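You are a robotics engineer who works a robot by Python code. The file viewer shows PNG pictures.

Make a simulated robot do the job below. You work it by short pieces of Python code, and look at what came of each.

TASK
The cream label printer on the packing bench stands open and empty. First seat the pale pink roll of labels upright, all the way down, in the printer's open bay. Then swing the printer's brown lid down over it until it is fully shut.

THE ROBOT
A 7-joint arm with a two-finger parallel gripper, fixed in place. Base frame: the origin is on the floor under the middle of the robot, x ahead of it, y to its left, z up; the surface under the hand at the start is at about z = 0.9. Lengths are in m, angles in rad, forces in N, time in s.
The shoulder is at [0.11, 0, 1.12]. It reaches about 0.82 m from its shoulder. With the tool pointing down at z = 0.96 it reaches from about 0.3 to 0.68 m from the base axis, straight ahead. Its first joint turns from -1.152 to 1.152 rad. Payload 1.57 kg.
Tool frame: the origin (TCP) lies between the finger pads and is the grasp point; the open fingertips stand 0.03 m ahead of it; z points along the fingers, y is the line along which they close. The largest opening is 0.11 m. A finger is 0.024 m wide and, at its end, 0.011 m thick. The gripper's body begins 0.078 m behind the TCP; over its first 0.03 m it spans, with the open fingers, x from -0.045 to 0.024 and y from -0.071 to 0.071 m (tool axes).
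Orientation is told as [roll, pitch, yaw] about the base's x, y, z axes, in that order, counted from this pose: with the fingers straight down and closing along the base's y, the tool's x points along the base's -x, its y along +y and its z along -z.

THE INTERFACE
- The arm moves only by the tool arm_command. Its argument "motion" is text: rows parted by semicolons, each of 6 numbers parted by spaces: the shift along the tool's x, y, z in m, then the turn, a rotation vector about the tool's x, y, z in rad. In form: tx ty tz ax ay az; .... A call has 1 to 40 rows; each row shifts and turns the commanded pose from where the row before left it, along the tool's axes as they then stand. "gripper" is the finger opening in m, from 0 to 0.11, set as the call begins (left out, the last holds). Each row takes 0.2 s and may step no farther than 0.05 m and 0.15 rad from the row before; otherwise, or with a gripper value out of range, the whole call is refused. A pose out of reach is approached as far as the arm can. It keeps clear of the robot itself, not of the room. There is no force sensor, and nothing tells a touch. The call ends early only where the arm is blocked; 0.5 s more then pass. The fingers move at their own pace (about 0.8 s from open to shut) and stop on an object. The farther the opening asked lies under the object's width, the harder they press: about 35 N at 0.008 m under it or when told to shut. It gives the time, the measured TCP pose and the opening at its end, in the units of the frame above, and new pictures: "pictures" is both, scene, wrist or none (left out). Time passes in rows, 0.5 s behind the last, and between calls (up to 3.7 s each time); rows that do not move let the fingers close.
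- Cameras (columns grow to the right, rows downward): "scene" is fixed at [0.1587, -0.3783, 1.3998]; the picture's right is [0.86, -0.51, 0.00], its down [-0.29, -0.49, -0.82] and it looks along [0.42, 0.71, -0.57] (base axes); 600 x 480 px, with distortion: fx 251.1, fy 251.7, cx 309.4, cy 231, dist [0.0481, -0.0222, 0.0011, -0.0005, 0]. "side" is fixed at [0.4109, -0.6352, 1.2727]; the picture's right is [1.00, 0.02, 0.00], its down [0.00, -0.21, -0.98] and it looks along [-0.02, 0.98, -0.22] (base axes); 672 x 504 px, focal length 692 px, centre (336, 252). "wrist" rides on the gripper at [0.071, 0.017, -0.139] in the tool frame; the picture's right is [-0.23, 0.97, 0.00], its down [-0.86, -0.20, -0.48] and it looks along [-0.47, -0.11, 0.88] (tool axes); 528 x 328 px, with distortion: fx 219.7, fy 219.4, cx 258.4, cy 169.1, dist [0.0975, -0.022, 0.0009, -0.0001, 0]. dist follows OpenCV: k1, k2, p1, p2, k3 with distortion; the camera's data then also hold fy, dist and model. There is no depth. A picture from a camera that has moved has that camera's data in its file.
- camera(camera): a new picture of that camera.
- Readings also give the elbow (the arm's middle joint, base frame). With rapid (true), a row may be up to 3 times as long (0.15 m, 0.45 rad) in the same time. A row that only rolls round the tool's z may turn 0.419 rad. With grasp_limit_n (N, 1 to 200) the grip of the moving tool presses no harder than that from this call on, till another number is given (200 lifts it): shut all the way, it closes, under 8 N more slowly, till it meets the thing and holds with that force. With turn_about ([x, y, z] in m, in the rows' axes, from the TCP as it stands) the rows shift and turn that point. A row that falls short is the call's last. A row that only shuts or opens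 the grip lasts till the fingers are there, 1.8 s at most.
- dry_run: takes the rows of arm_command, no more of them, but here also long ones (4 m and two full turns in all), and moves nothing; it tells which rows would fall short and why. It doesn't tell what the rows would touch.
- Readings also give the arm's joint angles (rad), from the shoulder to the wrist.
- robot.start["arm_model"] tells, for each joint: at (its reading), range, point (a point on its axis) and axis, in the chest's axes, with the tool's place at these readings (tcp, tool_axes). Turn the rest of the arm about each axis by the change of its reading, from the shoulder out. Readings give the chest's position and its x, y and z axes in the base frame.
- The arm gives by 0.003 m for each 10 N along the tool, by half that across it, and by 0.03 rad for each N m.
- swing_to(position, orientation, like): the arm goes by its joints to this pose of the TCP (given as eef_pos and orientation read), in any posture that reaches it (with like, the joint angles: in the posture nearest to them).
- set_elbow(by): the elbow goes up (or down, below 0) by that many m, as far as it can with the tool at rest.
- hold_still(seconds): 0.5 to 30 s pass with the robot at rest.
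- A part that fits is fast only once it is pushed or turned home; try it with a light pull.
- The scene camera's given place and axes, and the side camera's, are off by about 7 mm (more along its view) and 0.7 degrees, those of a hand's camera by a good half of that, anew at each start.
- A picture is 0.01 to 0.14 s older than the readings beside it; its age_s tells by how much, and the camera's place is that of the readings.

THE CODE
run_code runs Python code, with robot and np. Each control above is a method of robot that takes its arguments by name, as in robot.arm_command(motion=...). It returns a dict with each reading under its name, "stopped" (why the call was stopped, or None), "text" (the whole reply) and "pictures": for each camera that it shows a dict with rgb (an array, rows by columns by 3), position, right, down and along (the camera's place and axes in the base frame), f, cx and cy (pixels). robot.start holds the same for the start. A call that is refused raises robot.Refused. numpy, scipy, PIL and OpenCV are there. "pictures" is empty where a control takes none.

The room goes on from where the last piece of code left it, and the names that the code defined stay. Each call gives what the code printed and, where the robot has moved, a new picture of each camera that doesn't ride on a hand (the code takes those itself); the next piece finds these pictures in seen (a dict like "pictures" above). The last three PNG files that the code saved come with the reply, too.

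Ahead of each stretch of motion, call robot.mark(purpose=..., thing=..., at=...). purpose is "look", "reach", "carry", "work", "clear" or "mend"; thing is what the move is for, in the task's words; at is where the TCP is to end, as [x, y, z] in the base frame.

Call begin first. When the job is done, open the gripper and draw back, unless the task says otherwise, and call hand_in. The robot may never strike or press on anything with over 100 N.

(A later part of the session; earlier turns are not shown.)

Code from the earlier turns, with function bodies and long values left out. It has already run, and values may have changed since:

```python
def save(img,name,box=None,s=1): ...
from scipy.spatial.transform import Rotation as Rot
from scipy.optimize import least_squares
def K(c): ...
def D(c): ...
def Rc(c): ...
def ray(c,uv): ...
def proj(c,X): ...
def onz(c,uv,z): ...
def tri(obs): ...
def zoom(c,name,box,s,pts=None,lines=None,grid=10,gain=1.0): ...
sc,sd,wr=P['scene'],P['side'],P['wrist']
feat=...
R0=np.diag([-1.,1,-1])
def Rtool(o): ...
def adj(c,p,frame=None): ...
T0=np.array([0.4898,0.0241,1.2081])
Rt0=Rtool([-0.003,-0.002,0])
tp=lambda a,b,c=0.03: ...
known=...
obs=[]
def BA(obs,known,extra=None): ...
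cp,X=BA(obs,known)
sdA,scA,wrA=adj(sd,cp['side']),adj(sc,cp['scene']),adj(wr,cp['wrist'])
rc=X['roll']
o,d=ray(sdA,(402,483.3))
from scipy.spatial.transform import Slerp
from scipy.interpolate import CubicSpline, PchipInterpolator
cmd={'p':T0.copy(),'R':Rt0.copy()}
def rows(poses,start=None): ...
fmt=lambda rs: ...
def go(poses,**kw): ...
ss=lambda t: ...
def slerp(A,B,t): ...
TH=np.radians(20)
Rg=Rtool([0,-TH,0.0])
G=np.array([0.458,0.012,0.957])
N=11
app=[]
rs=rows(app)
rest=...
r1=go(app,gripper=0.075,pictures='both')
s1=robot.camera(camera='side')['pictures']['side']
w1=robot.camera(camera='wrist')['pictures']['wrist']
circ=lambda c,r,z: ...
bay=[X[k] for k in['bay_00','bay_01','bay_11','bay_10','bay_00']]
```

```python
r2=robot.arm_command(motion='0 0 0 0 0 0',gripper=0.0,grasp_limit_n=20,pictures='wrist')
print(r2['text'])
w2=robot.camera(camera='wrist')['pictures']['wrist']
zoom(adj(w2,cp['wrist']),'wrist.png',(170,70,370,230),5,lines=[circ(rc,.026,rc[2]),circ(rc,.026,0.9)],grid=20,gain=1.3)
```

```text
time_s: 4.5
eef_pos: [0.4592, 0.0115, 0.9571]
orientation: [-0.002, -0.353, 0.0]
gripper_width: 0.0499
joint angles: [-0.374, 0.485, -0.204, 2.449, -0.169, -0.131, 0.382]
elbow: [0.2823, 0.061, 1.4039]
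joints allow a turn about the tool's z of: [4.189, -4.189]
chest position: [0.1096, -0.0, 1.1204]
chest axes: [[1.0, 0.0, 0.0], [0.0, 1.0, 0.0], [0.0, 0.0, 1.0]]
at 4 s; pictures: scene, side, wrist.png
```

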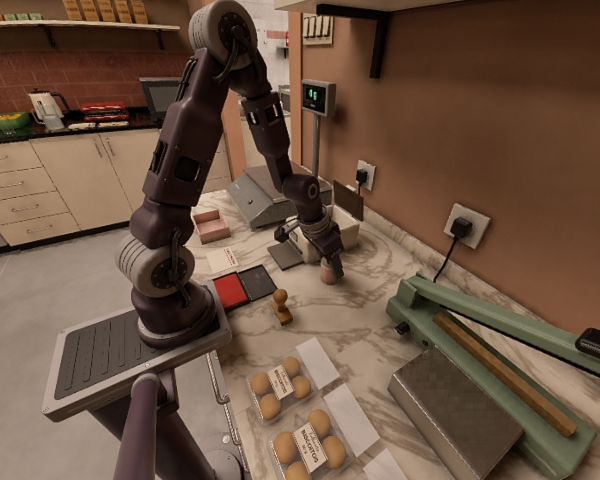

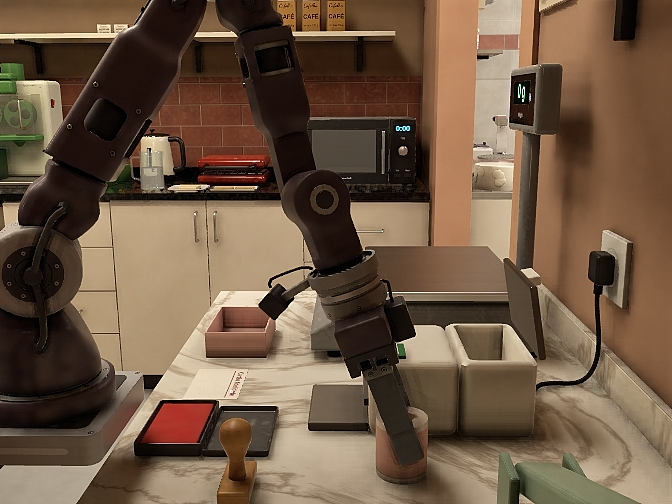

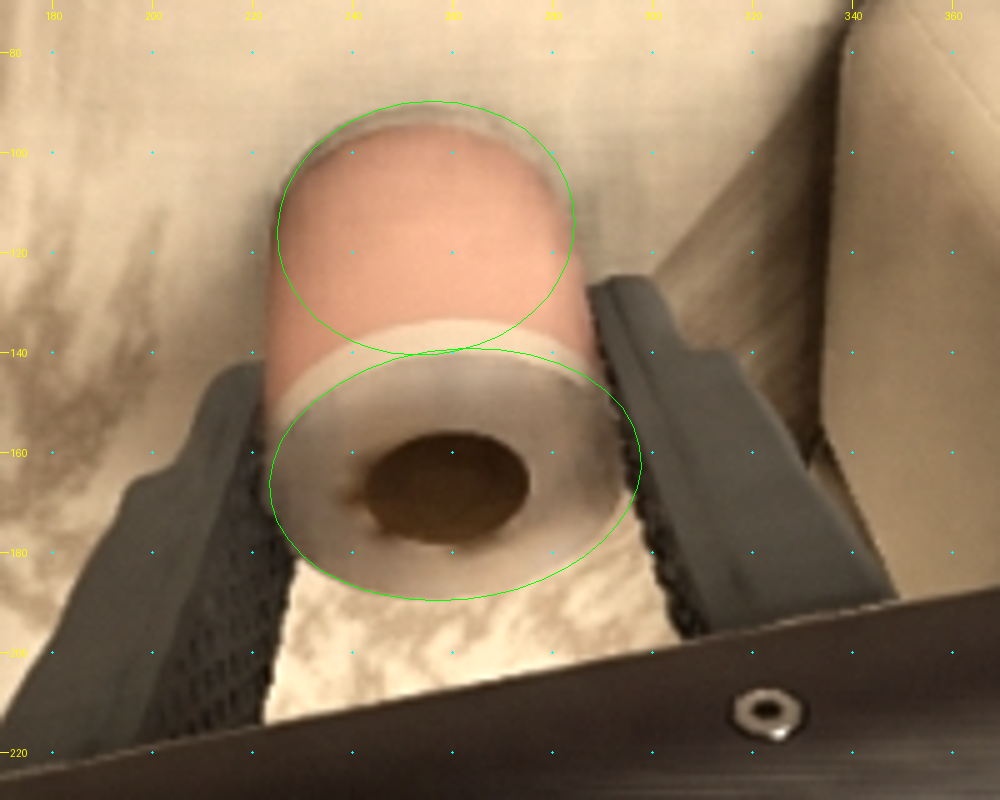

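```python
def spline(wps,N,ease=ss):
    W=np.array(wps,float); s=np.r_[0,np.cumsum(np.linalg.norm(np.diff(W,axis=0),axis=1))]
    f=PchipInterpolator(s/s[-1],W); return [f(ease(i/N)) for i in range(1,N+1)]
H=np.array([0.566,0.1505,1.059])
pts=spline([G,[0.461,0.015,1.02],[0.482,0.042,1.07],[0.527,0.108,1.078],[0.557,0.144,1.07],H],13)
print(np.round(pts,3))
robot.mark(purpose='carry',thing='pale pink roll of labels',at=H.tolist())
r3=go([(p,Rg) for p in pts],pictures='none')
w3=robot.camera(camera='wrist')['pictures']['wrist'];s3=robot.camera(camera='side')['pictures']['side']
off=rc-np.array(r2['eef_pos']);rn=np.array(r3['eef_pos'])+off
zoom(adj(w3,cp['wrist']),'wrist.png',(150,40,390,230),5,lines=[circ(rn,.026,rn[2]),circ(rn,.026,rn[2]-.06),bay],grid=10,gain=1.2)
zoom(adj(s3,cp['side']),'side.png',(420,230,560,390),6,lines=[circ(rn,.026,rn[2]-.06),bay],grid=10,gain=1.2)
```

```text
[[0.458 0.012 0.962]
 [0.458 0.012 0.975]
 [0.459 0.013 0.994]
 [0.461 0.015 1.017]
 [0.467 0.022 1.045]
 [0.48  0.039 1.068]
 [0.494 0.06  1.074]
 [0.512 0.087 1.077]
 [0.529 0.11  1.078]
 [0.544 0.13  1.075]
 [0.556 0.143 1.07 ]
 [0.563 0.149 1.063]
 [0.566 0.151 1.059]]
time_s: 7.3
eef_pos: [0.5653, 0.1503, 1.0581]
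orientation: [-0.002, -0.351, -0.002]
gripper_width: 0.0499
joint angles: [-0.538, 0.51, -0.063, 1.73, -0.236, 0.604, 0.663]
elbow: [0.2726, 0.0965, 1.3966]
joints allow a turn about the tool's z of: [3.316, -4.363]
chest position: [0.1096, -0.0, 1.1204]
chest axes: [[1.0, 0.0, 0.0], [0.0, 1.0, 0.0], [0.0, 0.0, 1.0]]
stopped None err [-0.0007 -0.0002 -0.0009] [-0.0019 -0.0019 -0.0027]
at 7 s; pictures: scene, side, wrist.png, side.png
```

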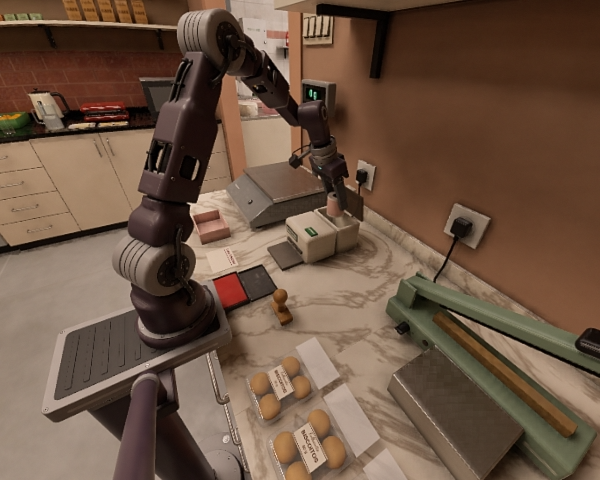

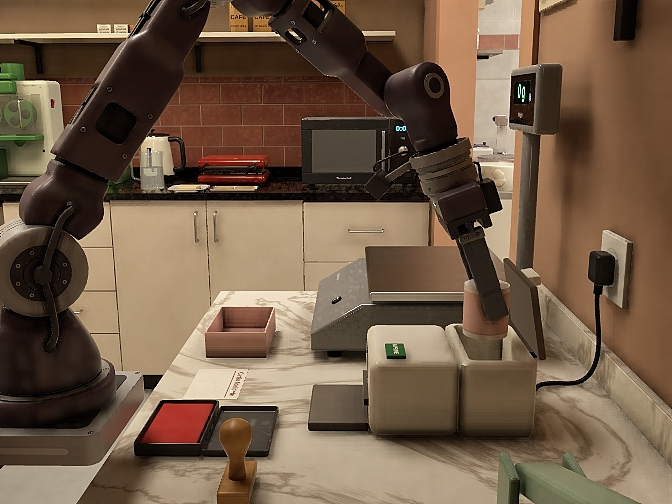

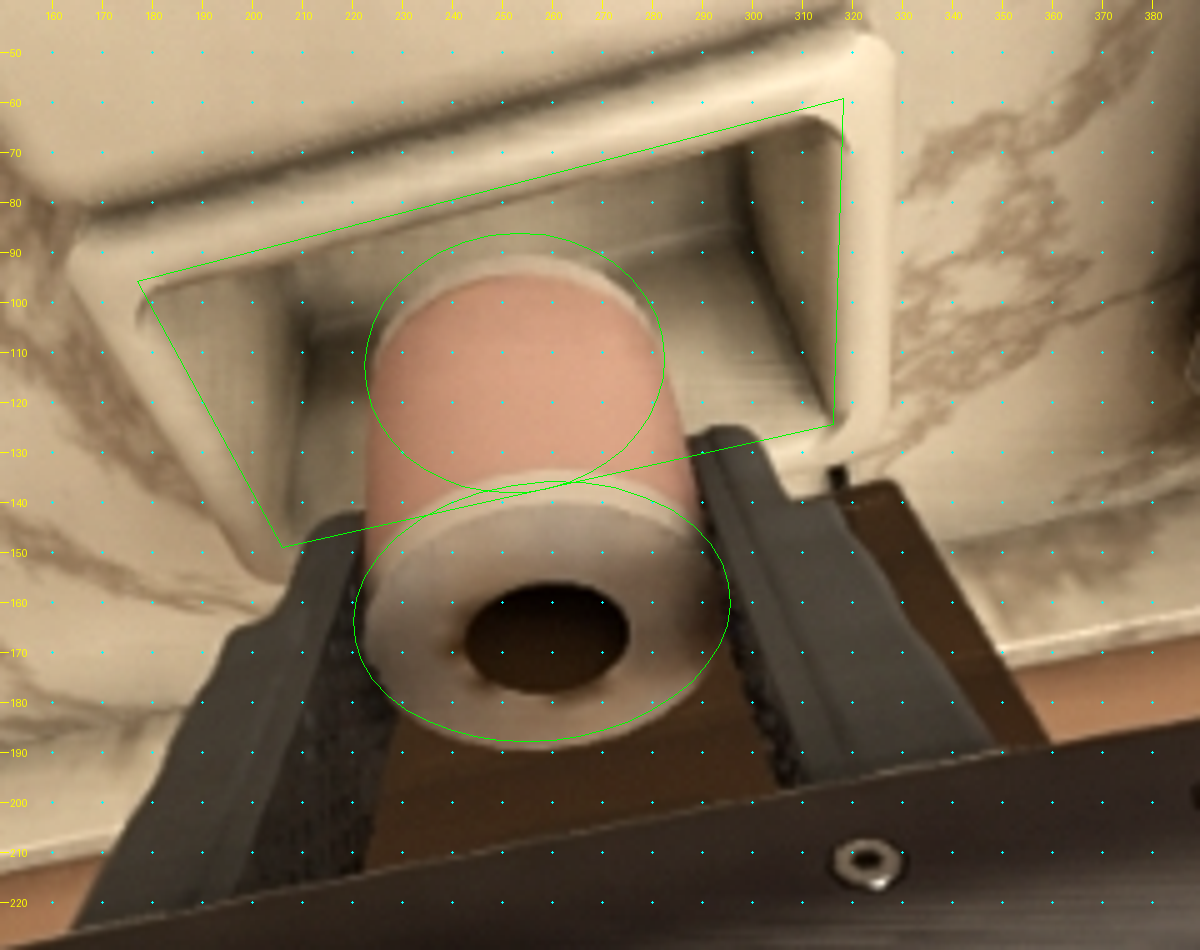

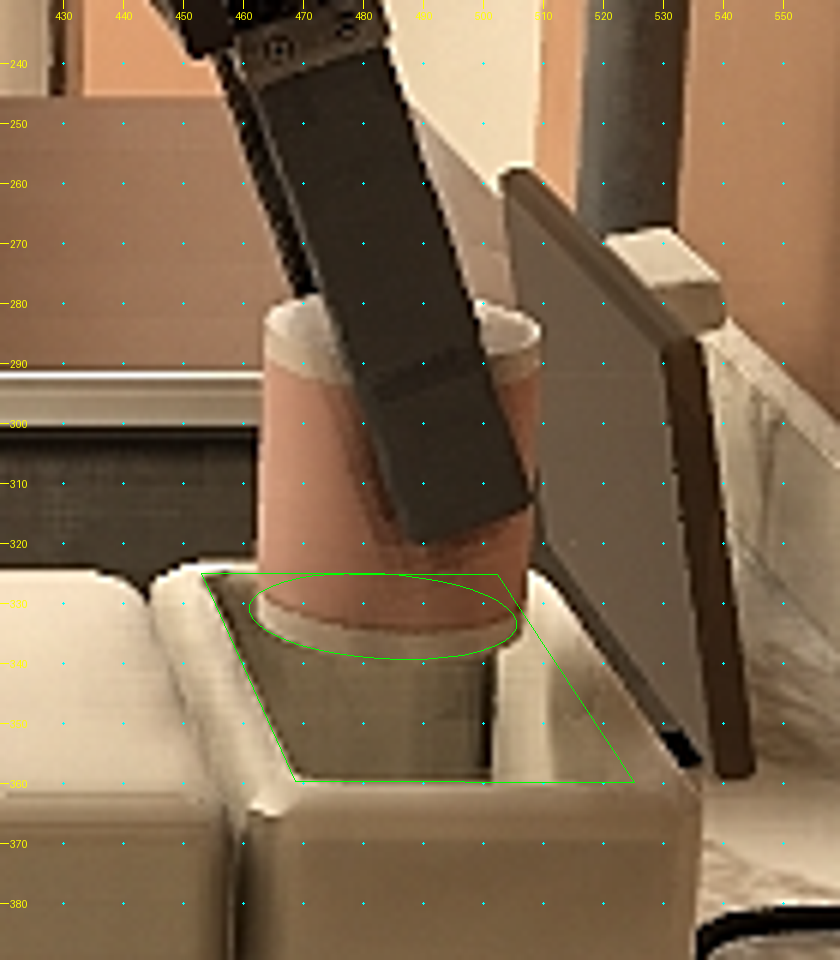

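```python
rr=robot.camera(camera='wrist');print(rr['text'])
def tool_from_cam(w):
    # camera-to-tool relation, from the start picture
    A=Rc(wr)@Rt0; t=Rt0.T@(wr['position']-T0)
    R=Rc(w).T@A; return w['position']-R@t,R
for w in (w1,w2,w3):
    p,R=tool_from_cam(w);print(p.round(4),Rot.from_matrix(R@R0.T).as_euler('xyz').round(4))
w3A=adj(w3,cp['wrist'])
zoom(w3A,'wrist.png',(270,30,350,150),9,grid=10,gain=1.0)
zoom(w3A,'wrist2.png',(155,70,235,170),9,grid=10,gain=1.0)
```

```text
taken
[0.4572 0.0104 0.9566] [-0.0007 -0.3539 -0.0006]
[0.4573 0.0104 0.9567] [-0.0013 -0.3547 -0.0009]
[0.5664 0.1505 1.0577] [-0.0014 -0.3521 -0.002 ]
at 7 s; pictures: wrist.png, wrist2.png
```

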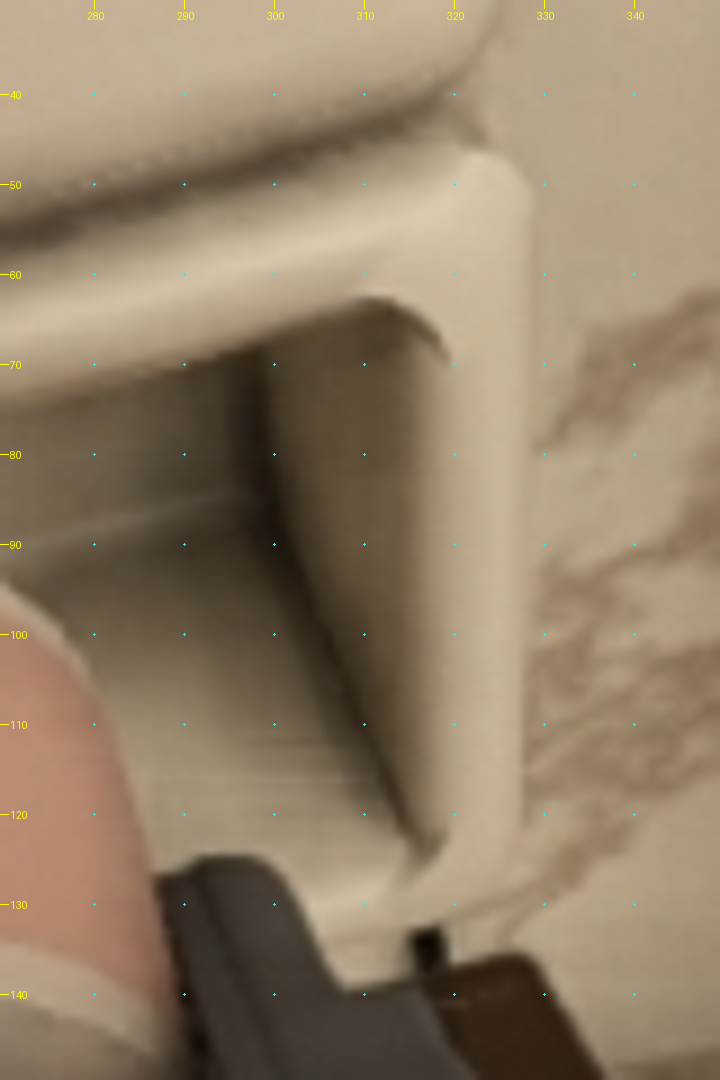

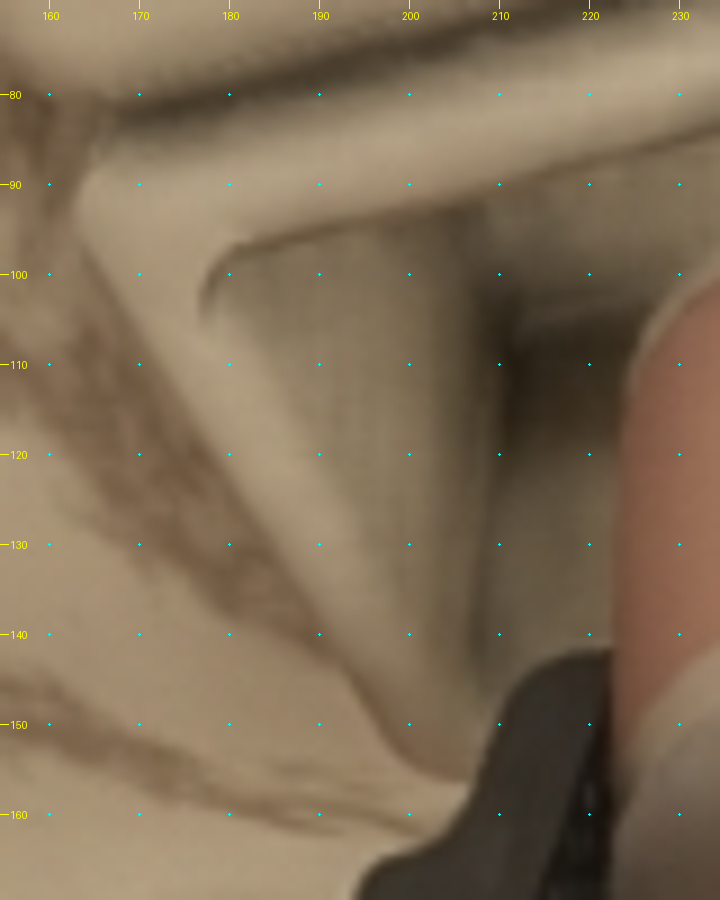

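```python
print('floor corner',tri([(wrA,np.array((361,124.))),(w3A,np.array((298.5,85.)))]))
def plane(c,a,b):
    o,d1=ray(c,a);_,d2=ray(c,b);n=np.cross(d1,d2);n/=np.linalg.norm(n);return n,n@o
n1,k1=plane(wrA,(307,135),(361,124));n2,k2=plane(w3A,(212,106.3),(296,85))
for y in (0.1,0.15,0.2):
    print(y,np.linalg.solve([n1,n2,[0,1,0]],[k1,k2,y]).round(4))
for uv in [(212,106.3),(296,85)]:
    o,d=ray(w3A,uv); print([(o+d*(x-o[0])/d[0]).round(4) for x in(0.599,0.601,0.603)])
for uv in [(307,135),(325,131)]:
    o,d=ray(wrA,uv); print([(o+d*(x-o[0])/d[0]).round(4) for x in(0.599,0.601,0.603)])
for uv in [(181,96.7),(230,85),(280,73),(310,62.5),(317,90),(317,110),(328,70),(327.5,110),(170,106),(188,137),(306,133.3),(325,129),(204,156)]:
    print(uv,onz(w3A,uv,0.986).round(4))
for uv in [(459,380),(535.7,380),(458.5,420),(533.5,420)]:
    o,d=ray(sdA,uv); print(uv,(o+d*(0.085-o[1])/d[1]).round(4))
```

```text
floor corner (array([0.59385686, 0.20399518, 0.92171301]), [array([-0.1, -0.1]), array([0.2, 0.2])])
0.1 [0.5888 0.1    0.9294]
0.15 [0.5929 0.15   0.9218]
0.2 [0.597  0.2    0.9142]
[array([0.599 , 0.0948, 0.9117]), array([0.601 , 0.0938, 0.9082]), array([0.603 , 0.0928, 0.9047])]
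[array([0.599 , 0.2025, 0.9108]), array([0.601 , 0.203 , 0.9073]), array([0.603 , 0.2035, 0.9038])]
[array([0.599 , 0.1035, 0.9041]), array([0.601 , 0.1042, 0.8991]), array([0.603 , 0.1049, 0.8942])]
[array([0.599 , 0.1404, 0.9042]), array([0.601 , 0.1416, 0.8992]), array([0.603 , 0.1427, 0.8943])]
(181, 96.7) [0.5413 0.0945 0.986 ]
(230, 85) [0.5415 0.1377 0.986 ]
(280, 73) [0.5423 0.18   0.986 ]
(310, 62.5) [0.5405 0.2042 0.986 ]
(317, 90) [0.5656 0.2095 0.986 ]
(317, 110) [0.5863 0.2093 0.986 ]
(328, 70) [0.5504 0.2184 0.986 ]
(327.5, 110) [0.5891 0.2191 0.986 ]
(170, 106) [0.5471 0.0814 0.986 ]
(188, 137) [0.5828 0.0804 0.986 ]
(306, 133.3) [0.6118 0.1976 0.986 ]
(325, 129) [0.6118 0.2171 0.986 ]
(204, 156) [0.612  0.0848 0.986 ]
(459, 380) [0.5276 0.085  0.9669]
(535.7, 380) [0.6121 0.085  0.967 ]
(458.5, 420) [0.5284 0.085  0.9189]
(533.5, 420) [0.6122 0.085  0.9191]
at 7 s; pictures: none, as the robot has not moved
```

```python
S=np.array([0.569,0.150,0.964])
zs=[1.056,1.049,1.038,1.023,1.007,0.992,0.980,0.972,0.9675,0.965,0.964]
fx=[0.6,1,1,1,1,1,1,1,1,1,1]
pts=[np.r_[H[:2]+(S[:2]-H[:2])*f,z] for f,z in zip(fx,zs)]
robot.mark(purpose='carry',thing='pale pink roll of labels',at=S.tolist())
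r4=go([(p,Rg) for p in pts],pictures='none')
w4=robot.camera(camera='wrist')['pictures']['wrist'];s4=robot.camera(camera='side')['pictures']['side']
p,R=tool_from_cam(w4);print(p.round(4),Rot.from_matrix(R@R0.T).as_euler('xyz').round(4))
rn=S+(rc-np.array([0.4573,0.0104,0.9567]))
zoom(adj(w4,cp['wrist']),'wrist.png',(120,70,420,260),4,lines=[circ(rn,.026,rn[2])],grid=10,gain=1.3)
zoom(adj(s4,cp['side']),'side.png',(400,230,560,390),6,grid=10,gain=1.2)
```

```text
time_s: 9.7
eef_pos: [0.5701, 0.1483, 0.9647]
orientation: [-0.001, -0.353, 0.0]
gripper_width: 0.0499
joint angles: [-0.581, 0.693, -0.143, 1.847, -0.243, 0.302, 0.709]
elbow: [0.3102, 0.1244, 1.3608]
joints allow a turn about the tool's z of: [3.491, -4.538]
chest position: [0.1096, -0.0, 1.1204]
chest axes: [[1.0, 0.0, 0.0], [0.0, 1.0, 0.0], [0.0, 0.0, 1.0]]
stopped None err [ 0.0011 -0.0017  0.0007] [-0.0009 -0.0039 -0.0003]
[0.5698 0.148  0.965 ] [-0.0018 -0.3548 -0.0037]
at 10 s; pictures: scene, side, wrist.png, side.png
```

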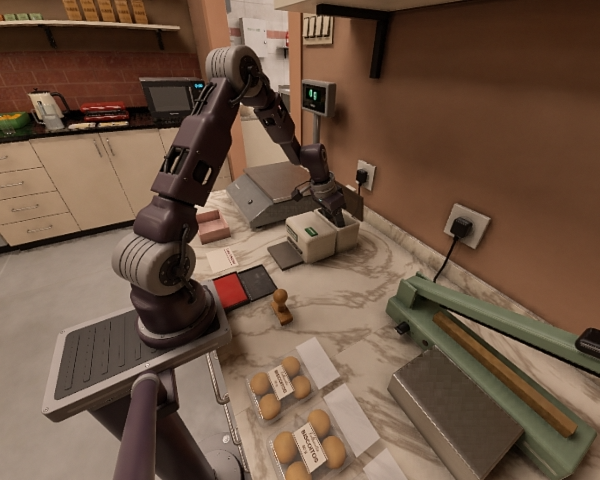

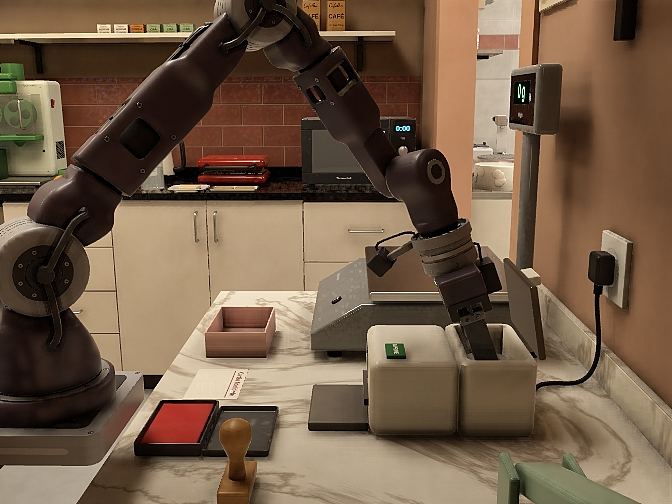

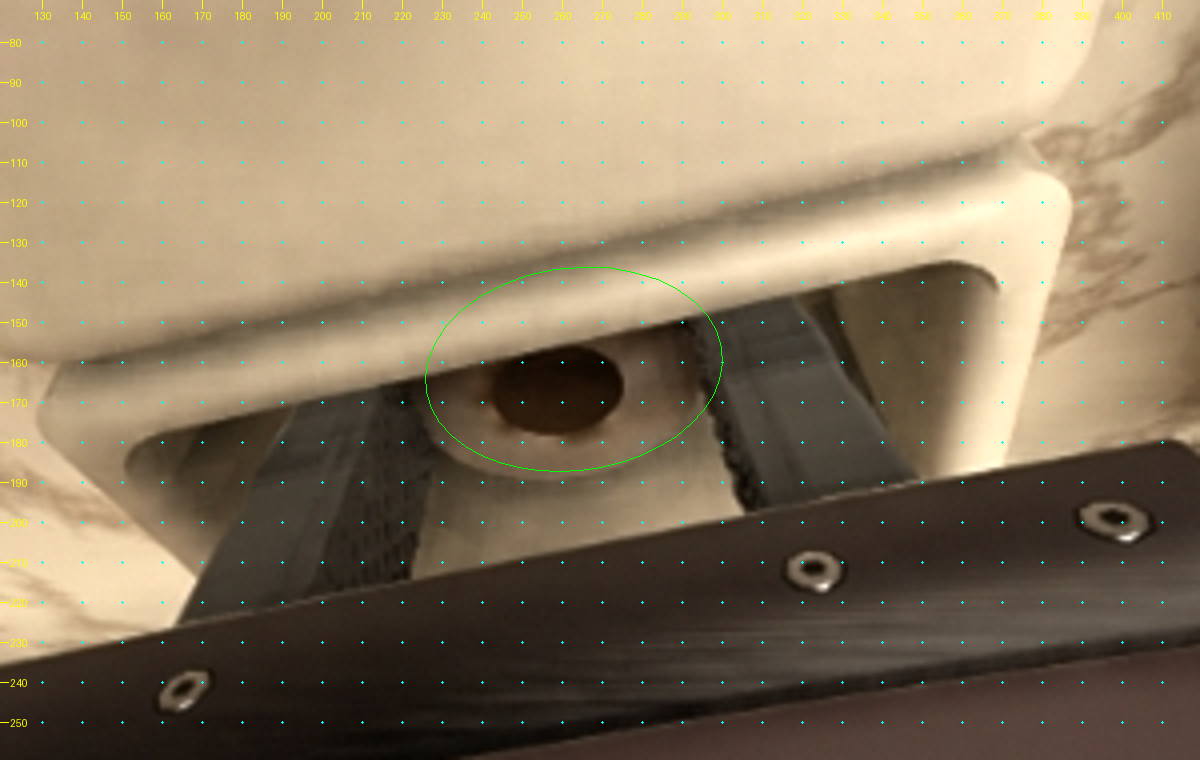

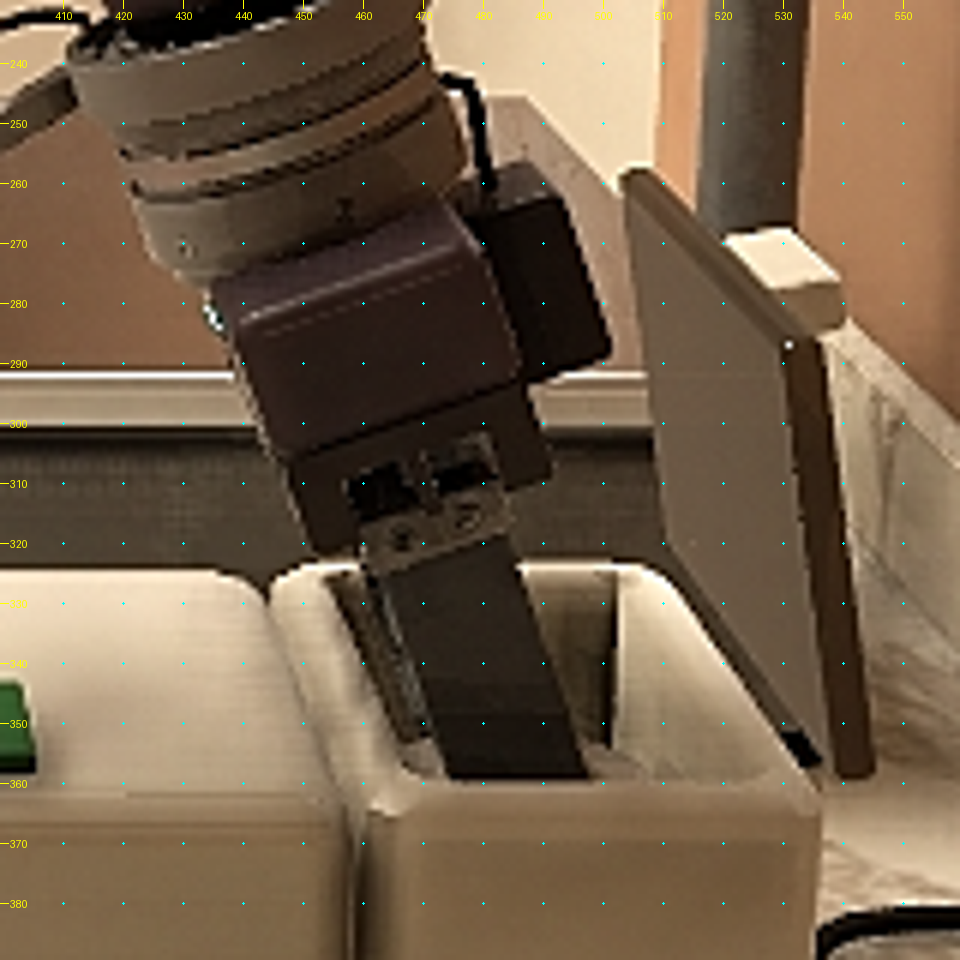

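```python
U=np.array([0.572,0.149,1.118])
pts=[S+[0,0,-0.001],S+[0,0,-0.001],S+[0,0,-0.001]]+spline([S+[0,0,-0.001],[0.569,0.150,1.0],[0.566,0.150,1.06],[0.567,0.1495,1.10],U],9)
print(np.round(pts,3))
robot.mark(purpose='clear',thing='pale pink roll of labels',at=U.tolist())
r5=go([(p,Rg) for p in pts],gripper=0.064,pictures='none')
w5=robot.camera(camera='wrist')['pictures']['wrist'];s5=robot.camera(camera='side')['pictures']['side']
p,R=tool_from_cam(w5);print(p.round(4),Rot.from_matrix(R@R0.T).as_euler('xyz').round(4))
rn=np.array([0.5705,0.150,0.968])
zoom(adj(w5,cp['wrist']),'wrist.png',(160,0,360,190),6,lines=[circ(rn,.026,rn[2])],grid=10,gain=1.3)
zoom(adj(s5,cp['side']),'side.png',(440,220,560,380),7,grid=10,gain=1.3,lines=[circ(rn,.026,rn[2])])
```

```text
[[0.569 0.15  0.963]
 [0.569 0.15  0.963]
 [0.569 0.15  0.963]
 [0.569 0.15  0.968]
 [0.569 0.15  0.983]
 [0.569 0.15  1.003]
 [0.568 0.15  1.028]
 [0.566 0.15  1.054]
 [0.566 0.15  1.078]
 [0.567 0.15  1.099]
 [0.57  0.149 1.113]
 [0.572 0.149 1.118]]
time_s: 12.9
eef_pos: [0.5732, 0.1478, 1.1168]
orientation: [-0.001, -0.351, 0.0]
gripper_width: 0.0637
joint angles: [-0.459, 0.449, 0.031, 1.569, -0.241, 0.824, 0.623]
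elbow: [0.2638, 0.0773, 1.4135]
joints allow a turn about the tool's z of: [3.316, -4.189]
chest position: [0.1096, -0.0, 1.1204]
chest axes: [[1.0, 0.0, 0.0], [0.0, 1.0, 0.0], [0.0, 0.0, 1.0]]
stopped None err [ 0.0012 -0.0012 -0.0012] [-0.0009 -0.0019 -0.0003]
[0.5718 0.1471 1.1168] [-0.0023 -0.3525 -0.0023]
at 13 s; pictures: scene, side, wrist.png, side.png
```

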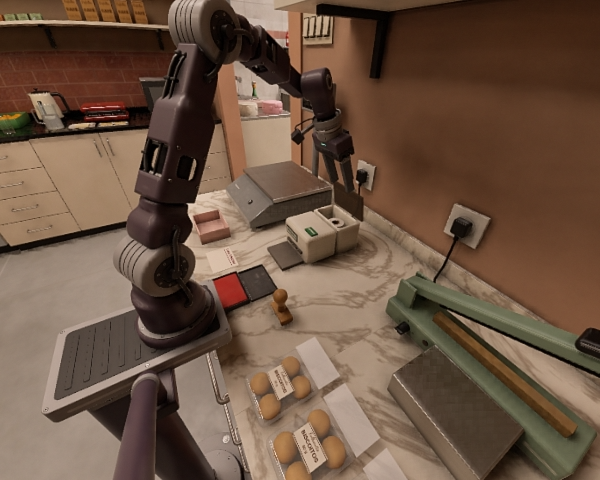

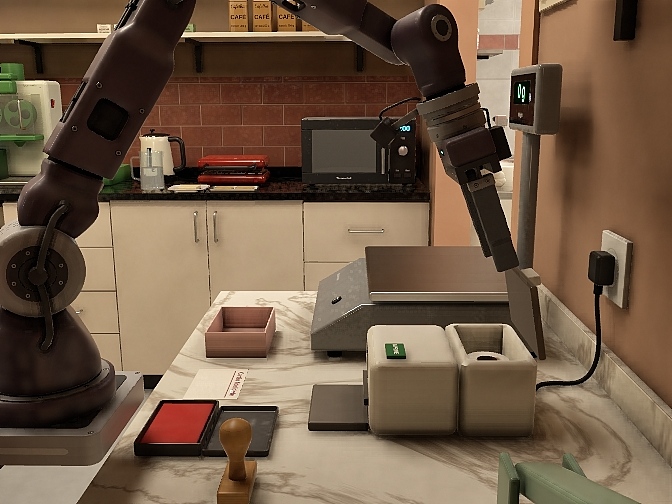

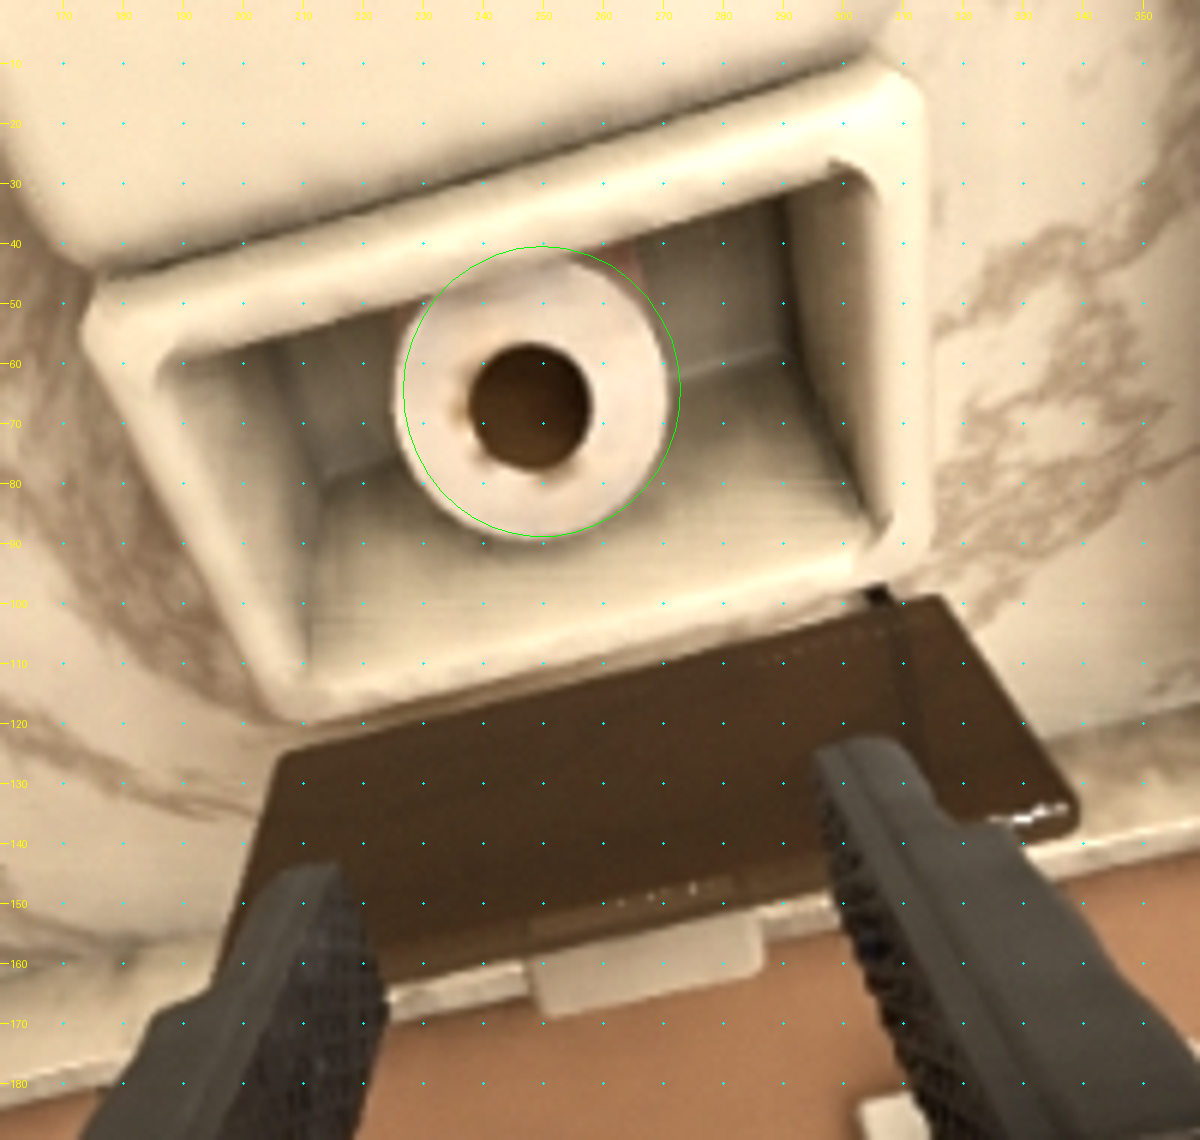

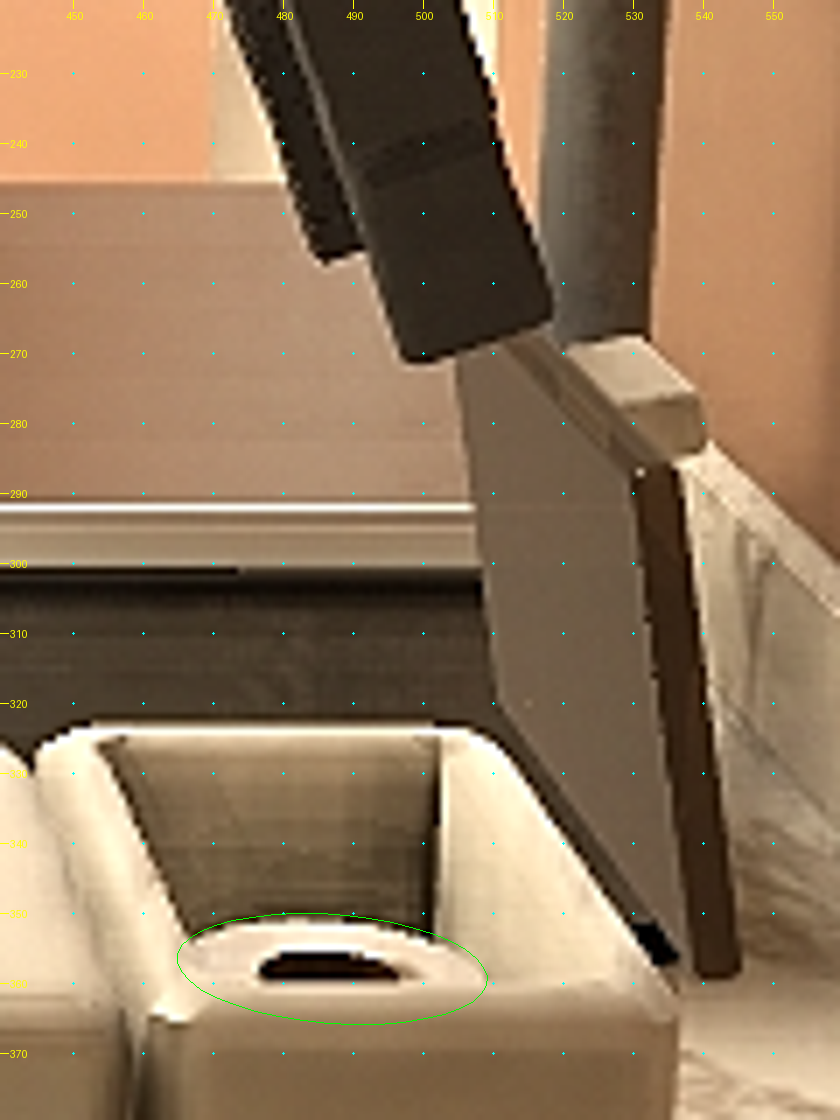

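```python
w5A=adj(w5,cp['wrist'])
def ony(c,uv,y):
    o,d=ray(c,uv);return o+d*(y-o[1])/d[1]
print('roll',tri([(sdA,np.array((486.3,358.8))),(w5A,np.array((247.8,66.8)))]))
for n,uv in dict(top_in=(529.5,286.5),top_out=(536.3,285.5),bot_in=(538.7,359.3),bot_out=(545.4,358.5)).items(): print(n,ony(sdA,uv,0.081).round(4))
print('hinge near',ony(sdA,(534,355),0.093).round(4))
print('far top',tri([(sdA,np.array((503,258.5))),(w5A,np.array((338,133.5)))]))
print('near bot',tri([(sdA,np.array((538.7,359.3))),(w5A,np.array((205.7,125)))]))
print('tab far',tri([(sdA,np.array((531,267.5))),(w5A,np.array((286.5,161.5)))]))
print('tab near',tri([(sdA,np.array((539,276))),(w5A,np.array((250.5,169)))]))
print('tab near root',tri([(sdA,np.array((528,277.5))),(w5A,np.array((247.3,159.5)))]))
print('hinge far',onz(w5A,(305.5,98.5),0.992).round(4))
print('finger back corner',ony(sdA,(497,271.5),0.148-0.032-0.011).round(4),'front',ony(sdA,(518.7,265),0.148-0.032-0.011).round(4), 'model',(np.array([0.5725,0.148,1.1168])+Rg@[0.012,0,0.03]).round(4))
```

```text
roll (array([0.56968359, 0.14759236, 0.96762875]), [array([ 0.2, -0.1]), array([-0.1, -0.3])])
top_in [0.5987 0.081  1.0752]
top_out [0.6059 0.081  1.0763]
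bot_in [0.6129 0.081  0.9928]
bot_out [0.6201 0.081  0.9938]
hinge near [0.6109 0.093  0.9932]
far top (array([0.59940004, 0.21656008, 1.07468739]), [array([ 0.1, -0.1]), array([-0. , -0.2])])
near bot (array([0.61335315, 0.08066762, 0.99331405]), [array([ 0.5, -0.3]), array([-0.1, -0.5])])
tab far (array([0.62207638, 0.16824859, 1.07454659]), [array([-0.1,  0.1]), array([0. , 0.2])])
tab near (array([0.62217721, 0.13133318, 1.07390996]), [array([ 0.1, -0.1]), array([-0. , -0.2])])
tab near root (array([0.609788  , 0.13133243, 1.07213017]), [array([ 0.1, -0.1]), array([-0. , -0.1])])
hinge far [0.6115 0.2055 0.992 ]
finger back corner [0.5686 0.105  1.0858] front [0.592  0.105  1.0931] model [0.5715 0.148  1.0845]
at 13 s; pictures: none, as the robot has not moved
```

```python
B=np.array([0.618,0.1495,1.092])
pts=spline([U,[0.600,0.1495,1.121],[0.618,0.1495,1.112],[0.621,0.1495,1.10],B],7)
print(np.round(pts,3))
robot.mark(purpose='reach',thing="printer's brown lid",at=B.tolist())
r6=go([(p,Rg) for p in pts],pictures='none')
w6=robot.camera(camera='wrist')['pictures']['wrist'];s6=robot.camera(camera='side')['pictures']['side']
zoom(adj(w6,cp['wrist']),'wrist.png',(140,0,380,220),4,grid=20,gain=1.3)
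zoom(adj(s6,cp['side']),'side.png',(450,220,590,380),6,grid=10,gain=1.3)
```

```text
[[0.576 0.149 1.119]
 [0.586 0.149 1.121]
 [0.599 0.149 1.121]
 [0.614 0.15  1.116]
 [0.62  0.15  1.105]
 [0.62  0.15  1.096]
 [0.618 0.15  1.092]]
time_s: 14.7
eef_pos: [0.6192, 0.1472, 1.0918]
orientation: [-0.002, -0.353, 0.0]
gripper_width: 0.0637
joint angles: [-0.405, 0.602, 0.049, 1.398, -0.239, 0.836, 0.574]
elbow: [0.3067, 0.0841, 1.3831]
joints allow a turn about the tool's z of: [3.142, -4.189]
chest position: [0.1096, -0.0, 1.1204]
chest axes: [[1.0, 0.0, 0.0], [0.0, 1.0, 0.0], [0.0, 0.0, 1.0]]
stopped None err [ 0.0012 -0.0023 -0.0002] [-0.0019 -0.0039 -0.0007]
at 15 s; pictures: scene, side, wrist.png, side.png
```

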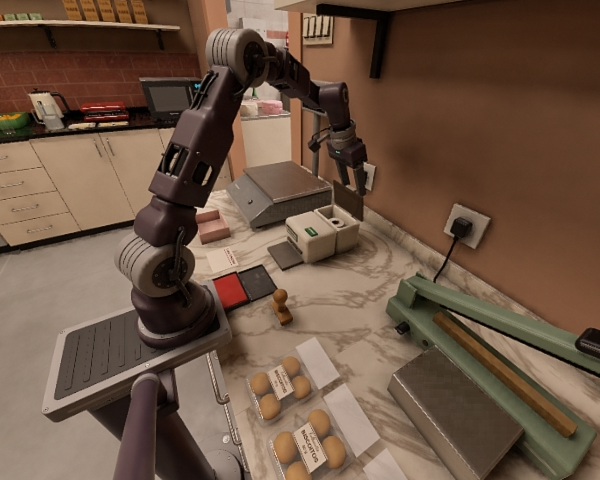

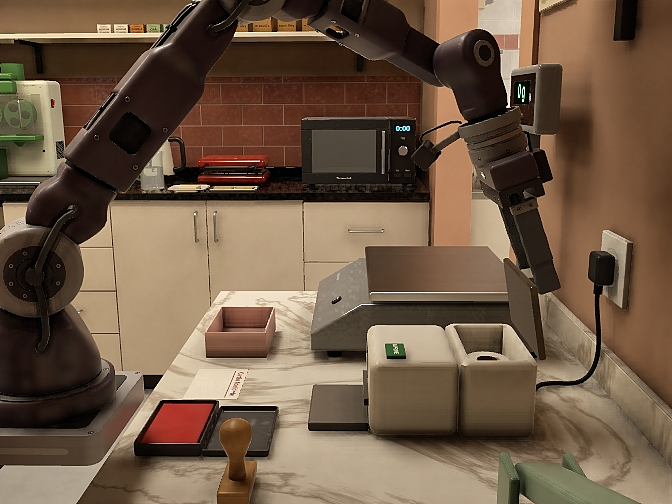

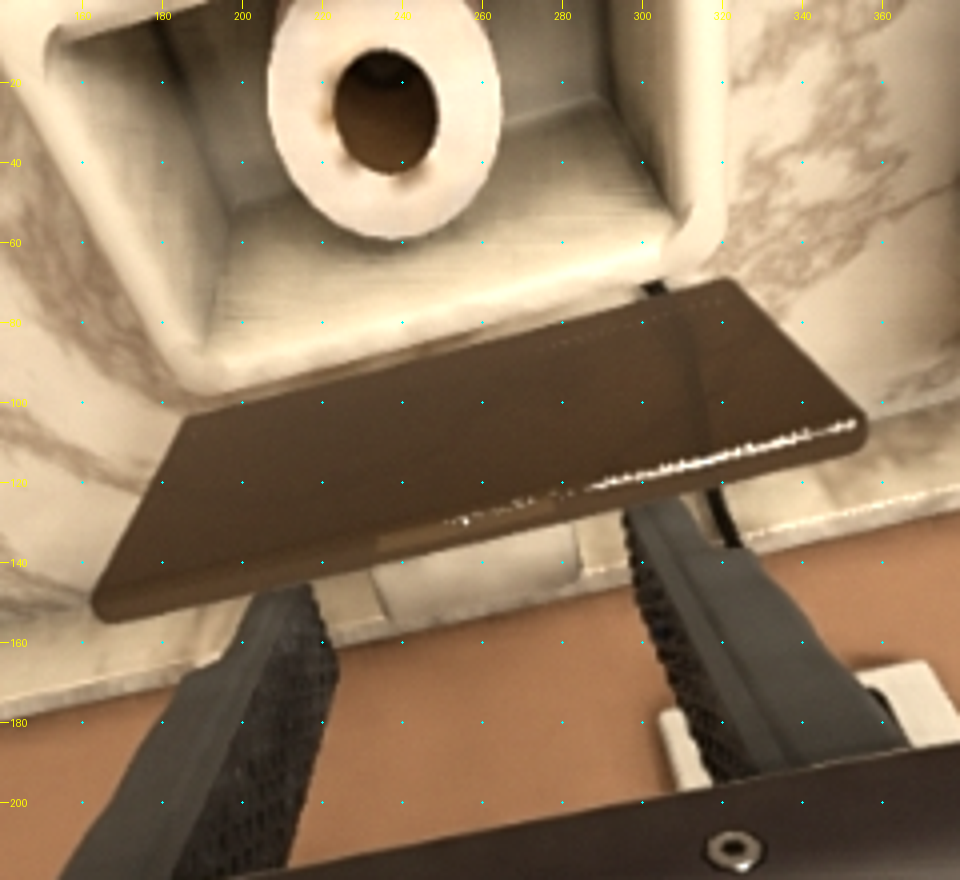

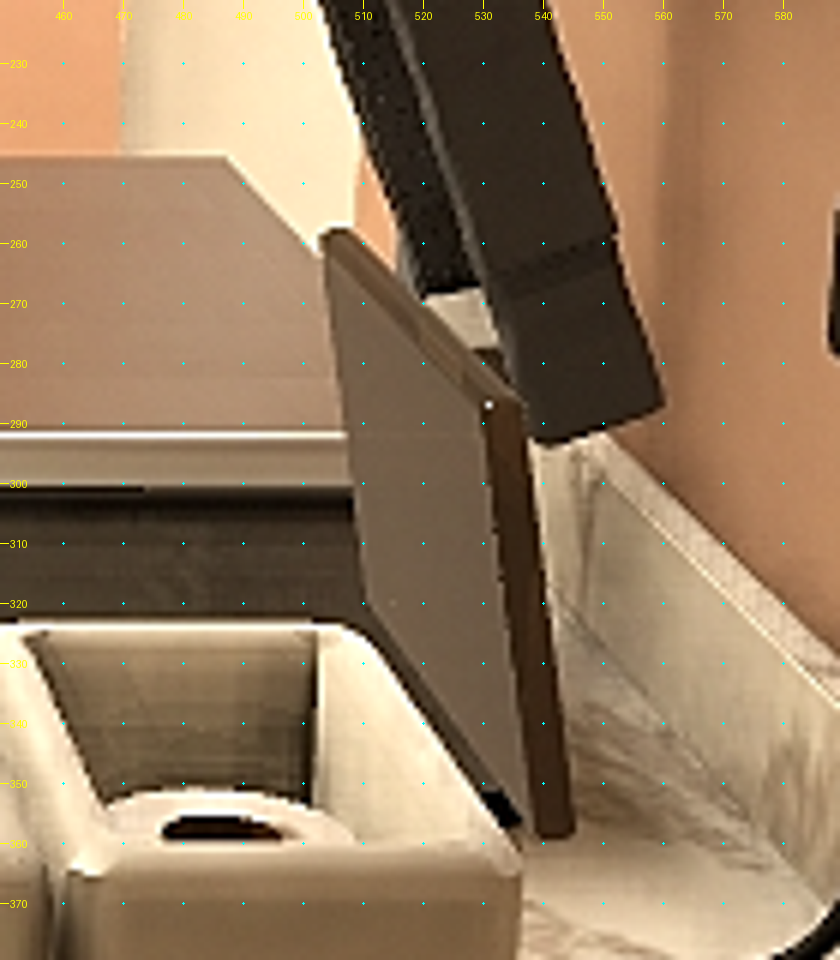

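```python
hinge=np.array([0.611,0.9925]);cor=Rg@np.array([0.012,0,0.03])
def arc(phi,r=0.066,d=0.008):
    a=np.radians(phi);q=hinge+r*np.array([-np.cos(a),np.sin(a)])+d*np.array([np.sin(a),np.cos(a)])
    return np.array([q[0],0.150,q[1]])-np.array([cor[0],0,cor[2]])
phis=[84,78,71,63,54,45,36,27,19,12,7,3,0,-1.5]
pts=[arc(f) for f in phis];print(np.round(pts,4))
robot.mark(purpose='work',thing="printer's brown lid",at=pts[-1].tolist())
r7=go([(p,Rg) for p in pts],pictures='none')
w7=robot.camera(camera='wrist')['pictures']['wrist'];s7=robot.camera(camera='side')['pictures']['side']
zoom(adj(w7,cp['wrist']),'wrist.png',(120,50,420,240),4,grid=20,gain=1.3)
zoom(adj(s7,cp['side']),'side.png',(430,290,560,390),8,grid=10,gain=1.3)
```

```text
[[0.6131 0.15   1.0913]
 [0.6061 0.15   1.091 ]
 [0.5981 0.15   1.0898]
 [0.5892 0.15   1.0872]
 [0.5797 0.15   1.0829]
 [0.571  0.15   1.0771]
 [0.5633 0.15   1.0701]
 [0.5568 0.15   1.0619]
 [0.5522 0.15   1.0538]
 [0.5491 0.15   1.0463]
 [0.5475 0.15   1.0408]
 [0.5465 0.15   1.0362]
 [0.546  0.15   1.0328]
 [0.5458 0.15   1.0311]]
time_s: 17.8
eef_pos: [0.5467, 0.1487, 1.0329]
orientation: [-0.001, -0.353, 0.0]
gripper_width: 0.0637
joint angles: [-0.574, 0.506, -0.086, 1.873, -0.283, 0.469, 0.738]
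elbow: [0.2653, 0.0999, 1.4023]
joints allow a turn about the tool's z of: [3.142, -4.538]
chest position: [0.1095, -0.0, 1.1204]
chest axes: [[1.0, 0.0, 0.0001], [0.0, 1.0, 0.0], [-0.0001, 0.0, 1.0]]
stopped None err [ 0.0009 -0.0013  0.0018] [-0.0009 -0.0039 -0.0003]
at 18 s; pictures: scene, side, wrist.png, side.png
```

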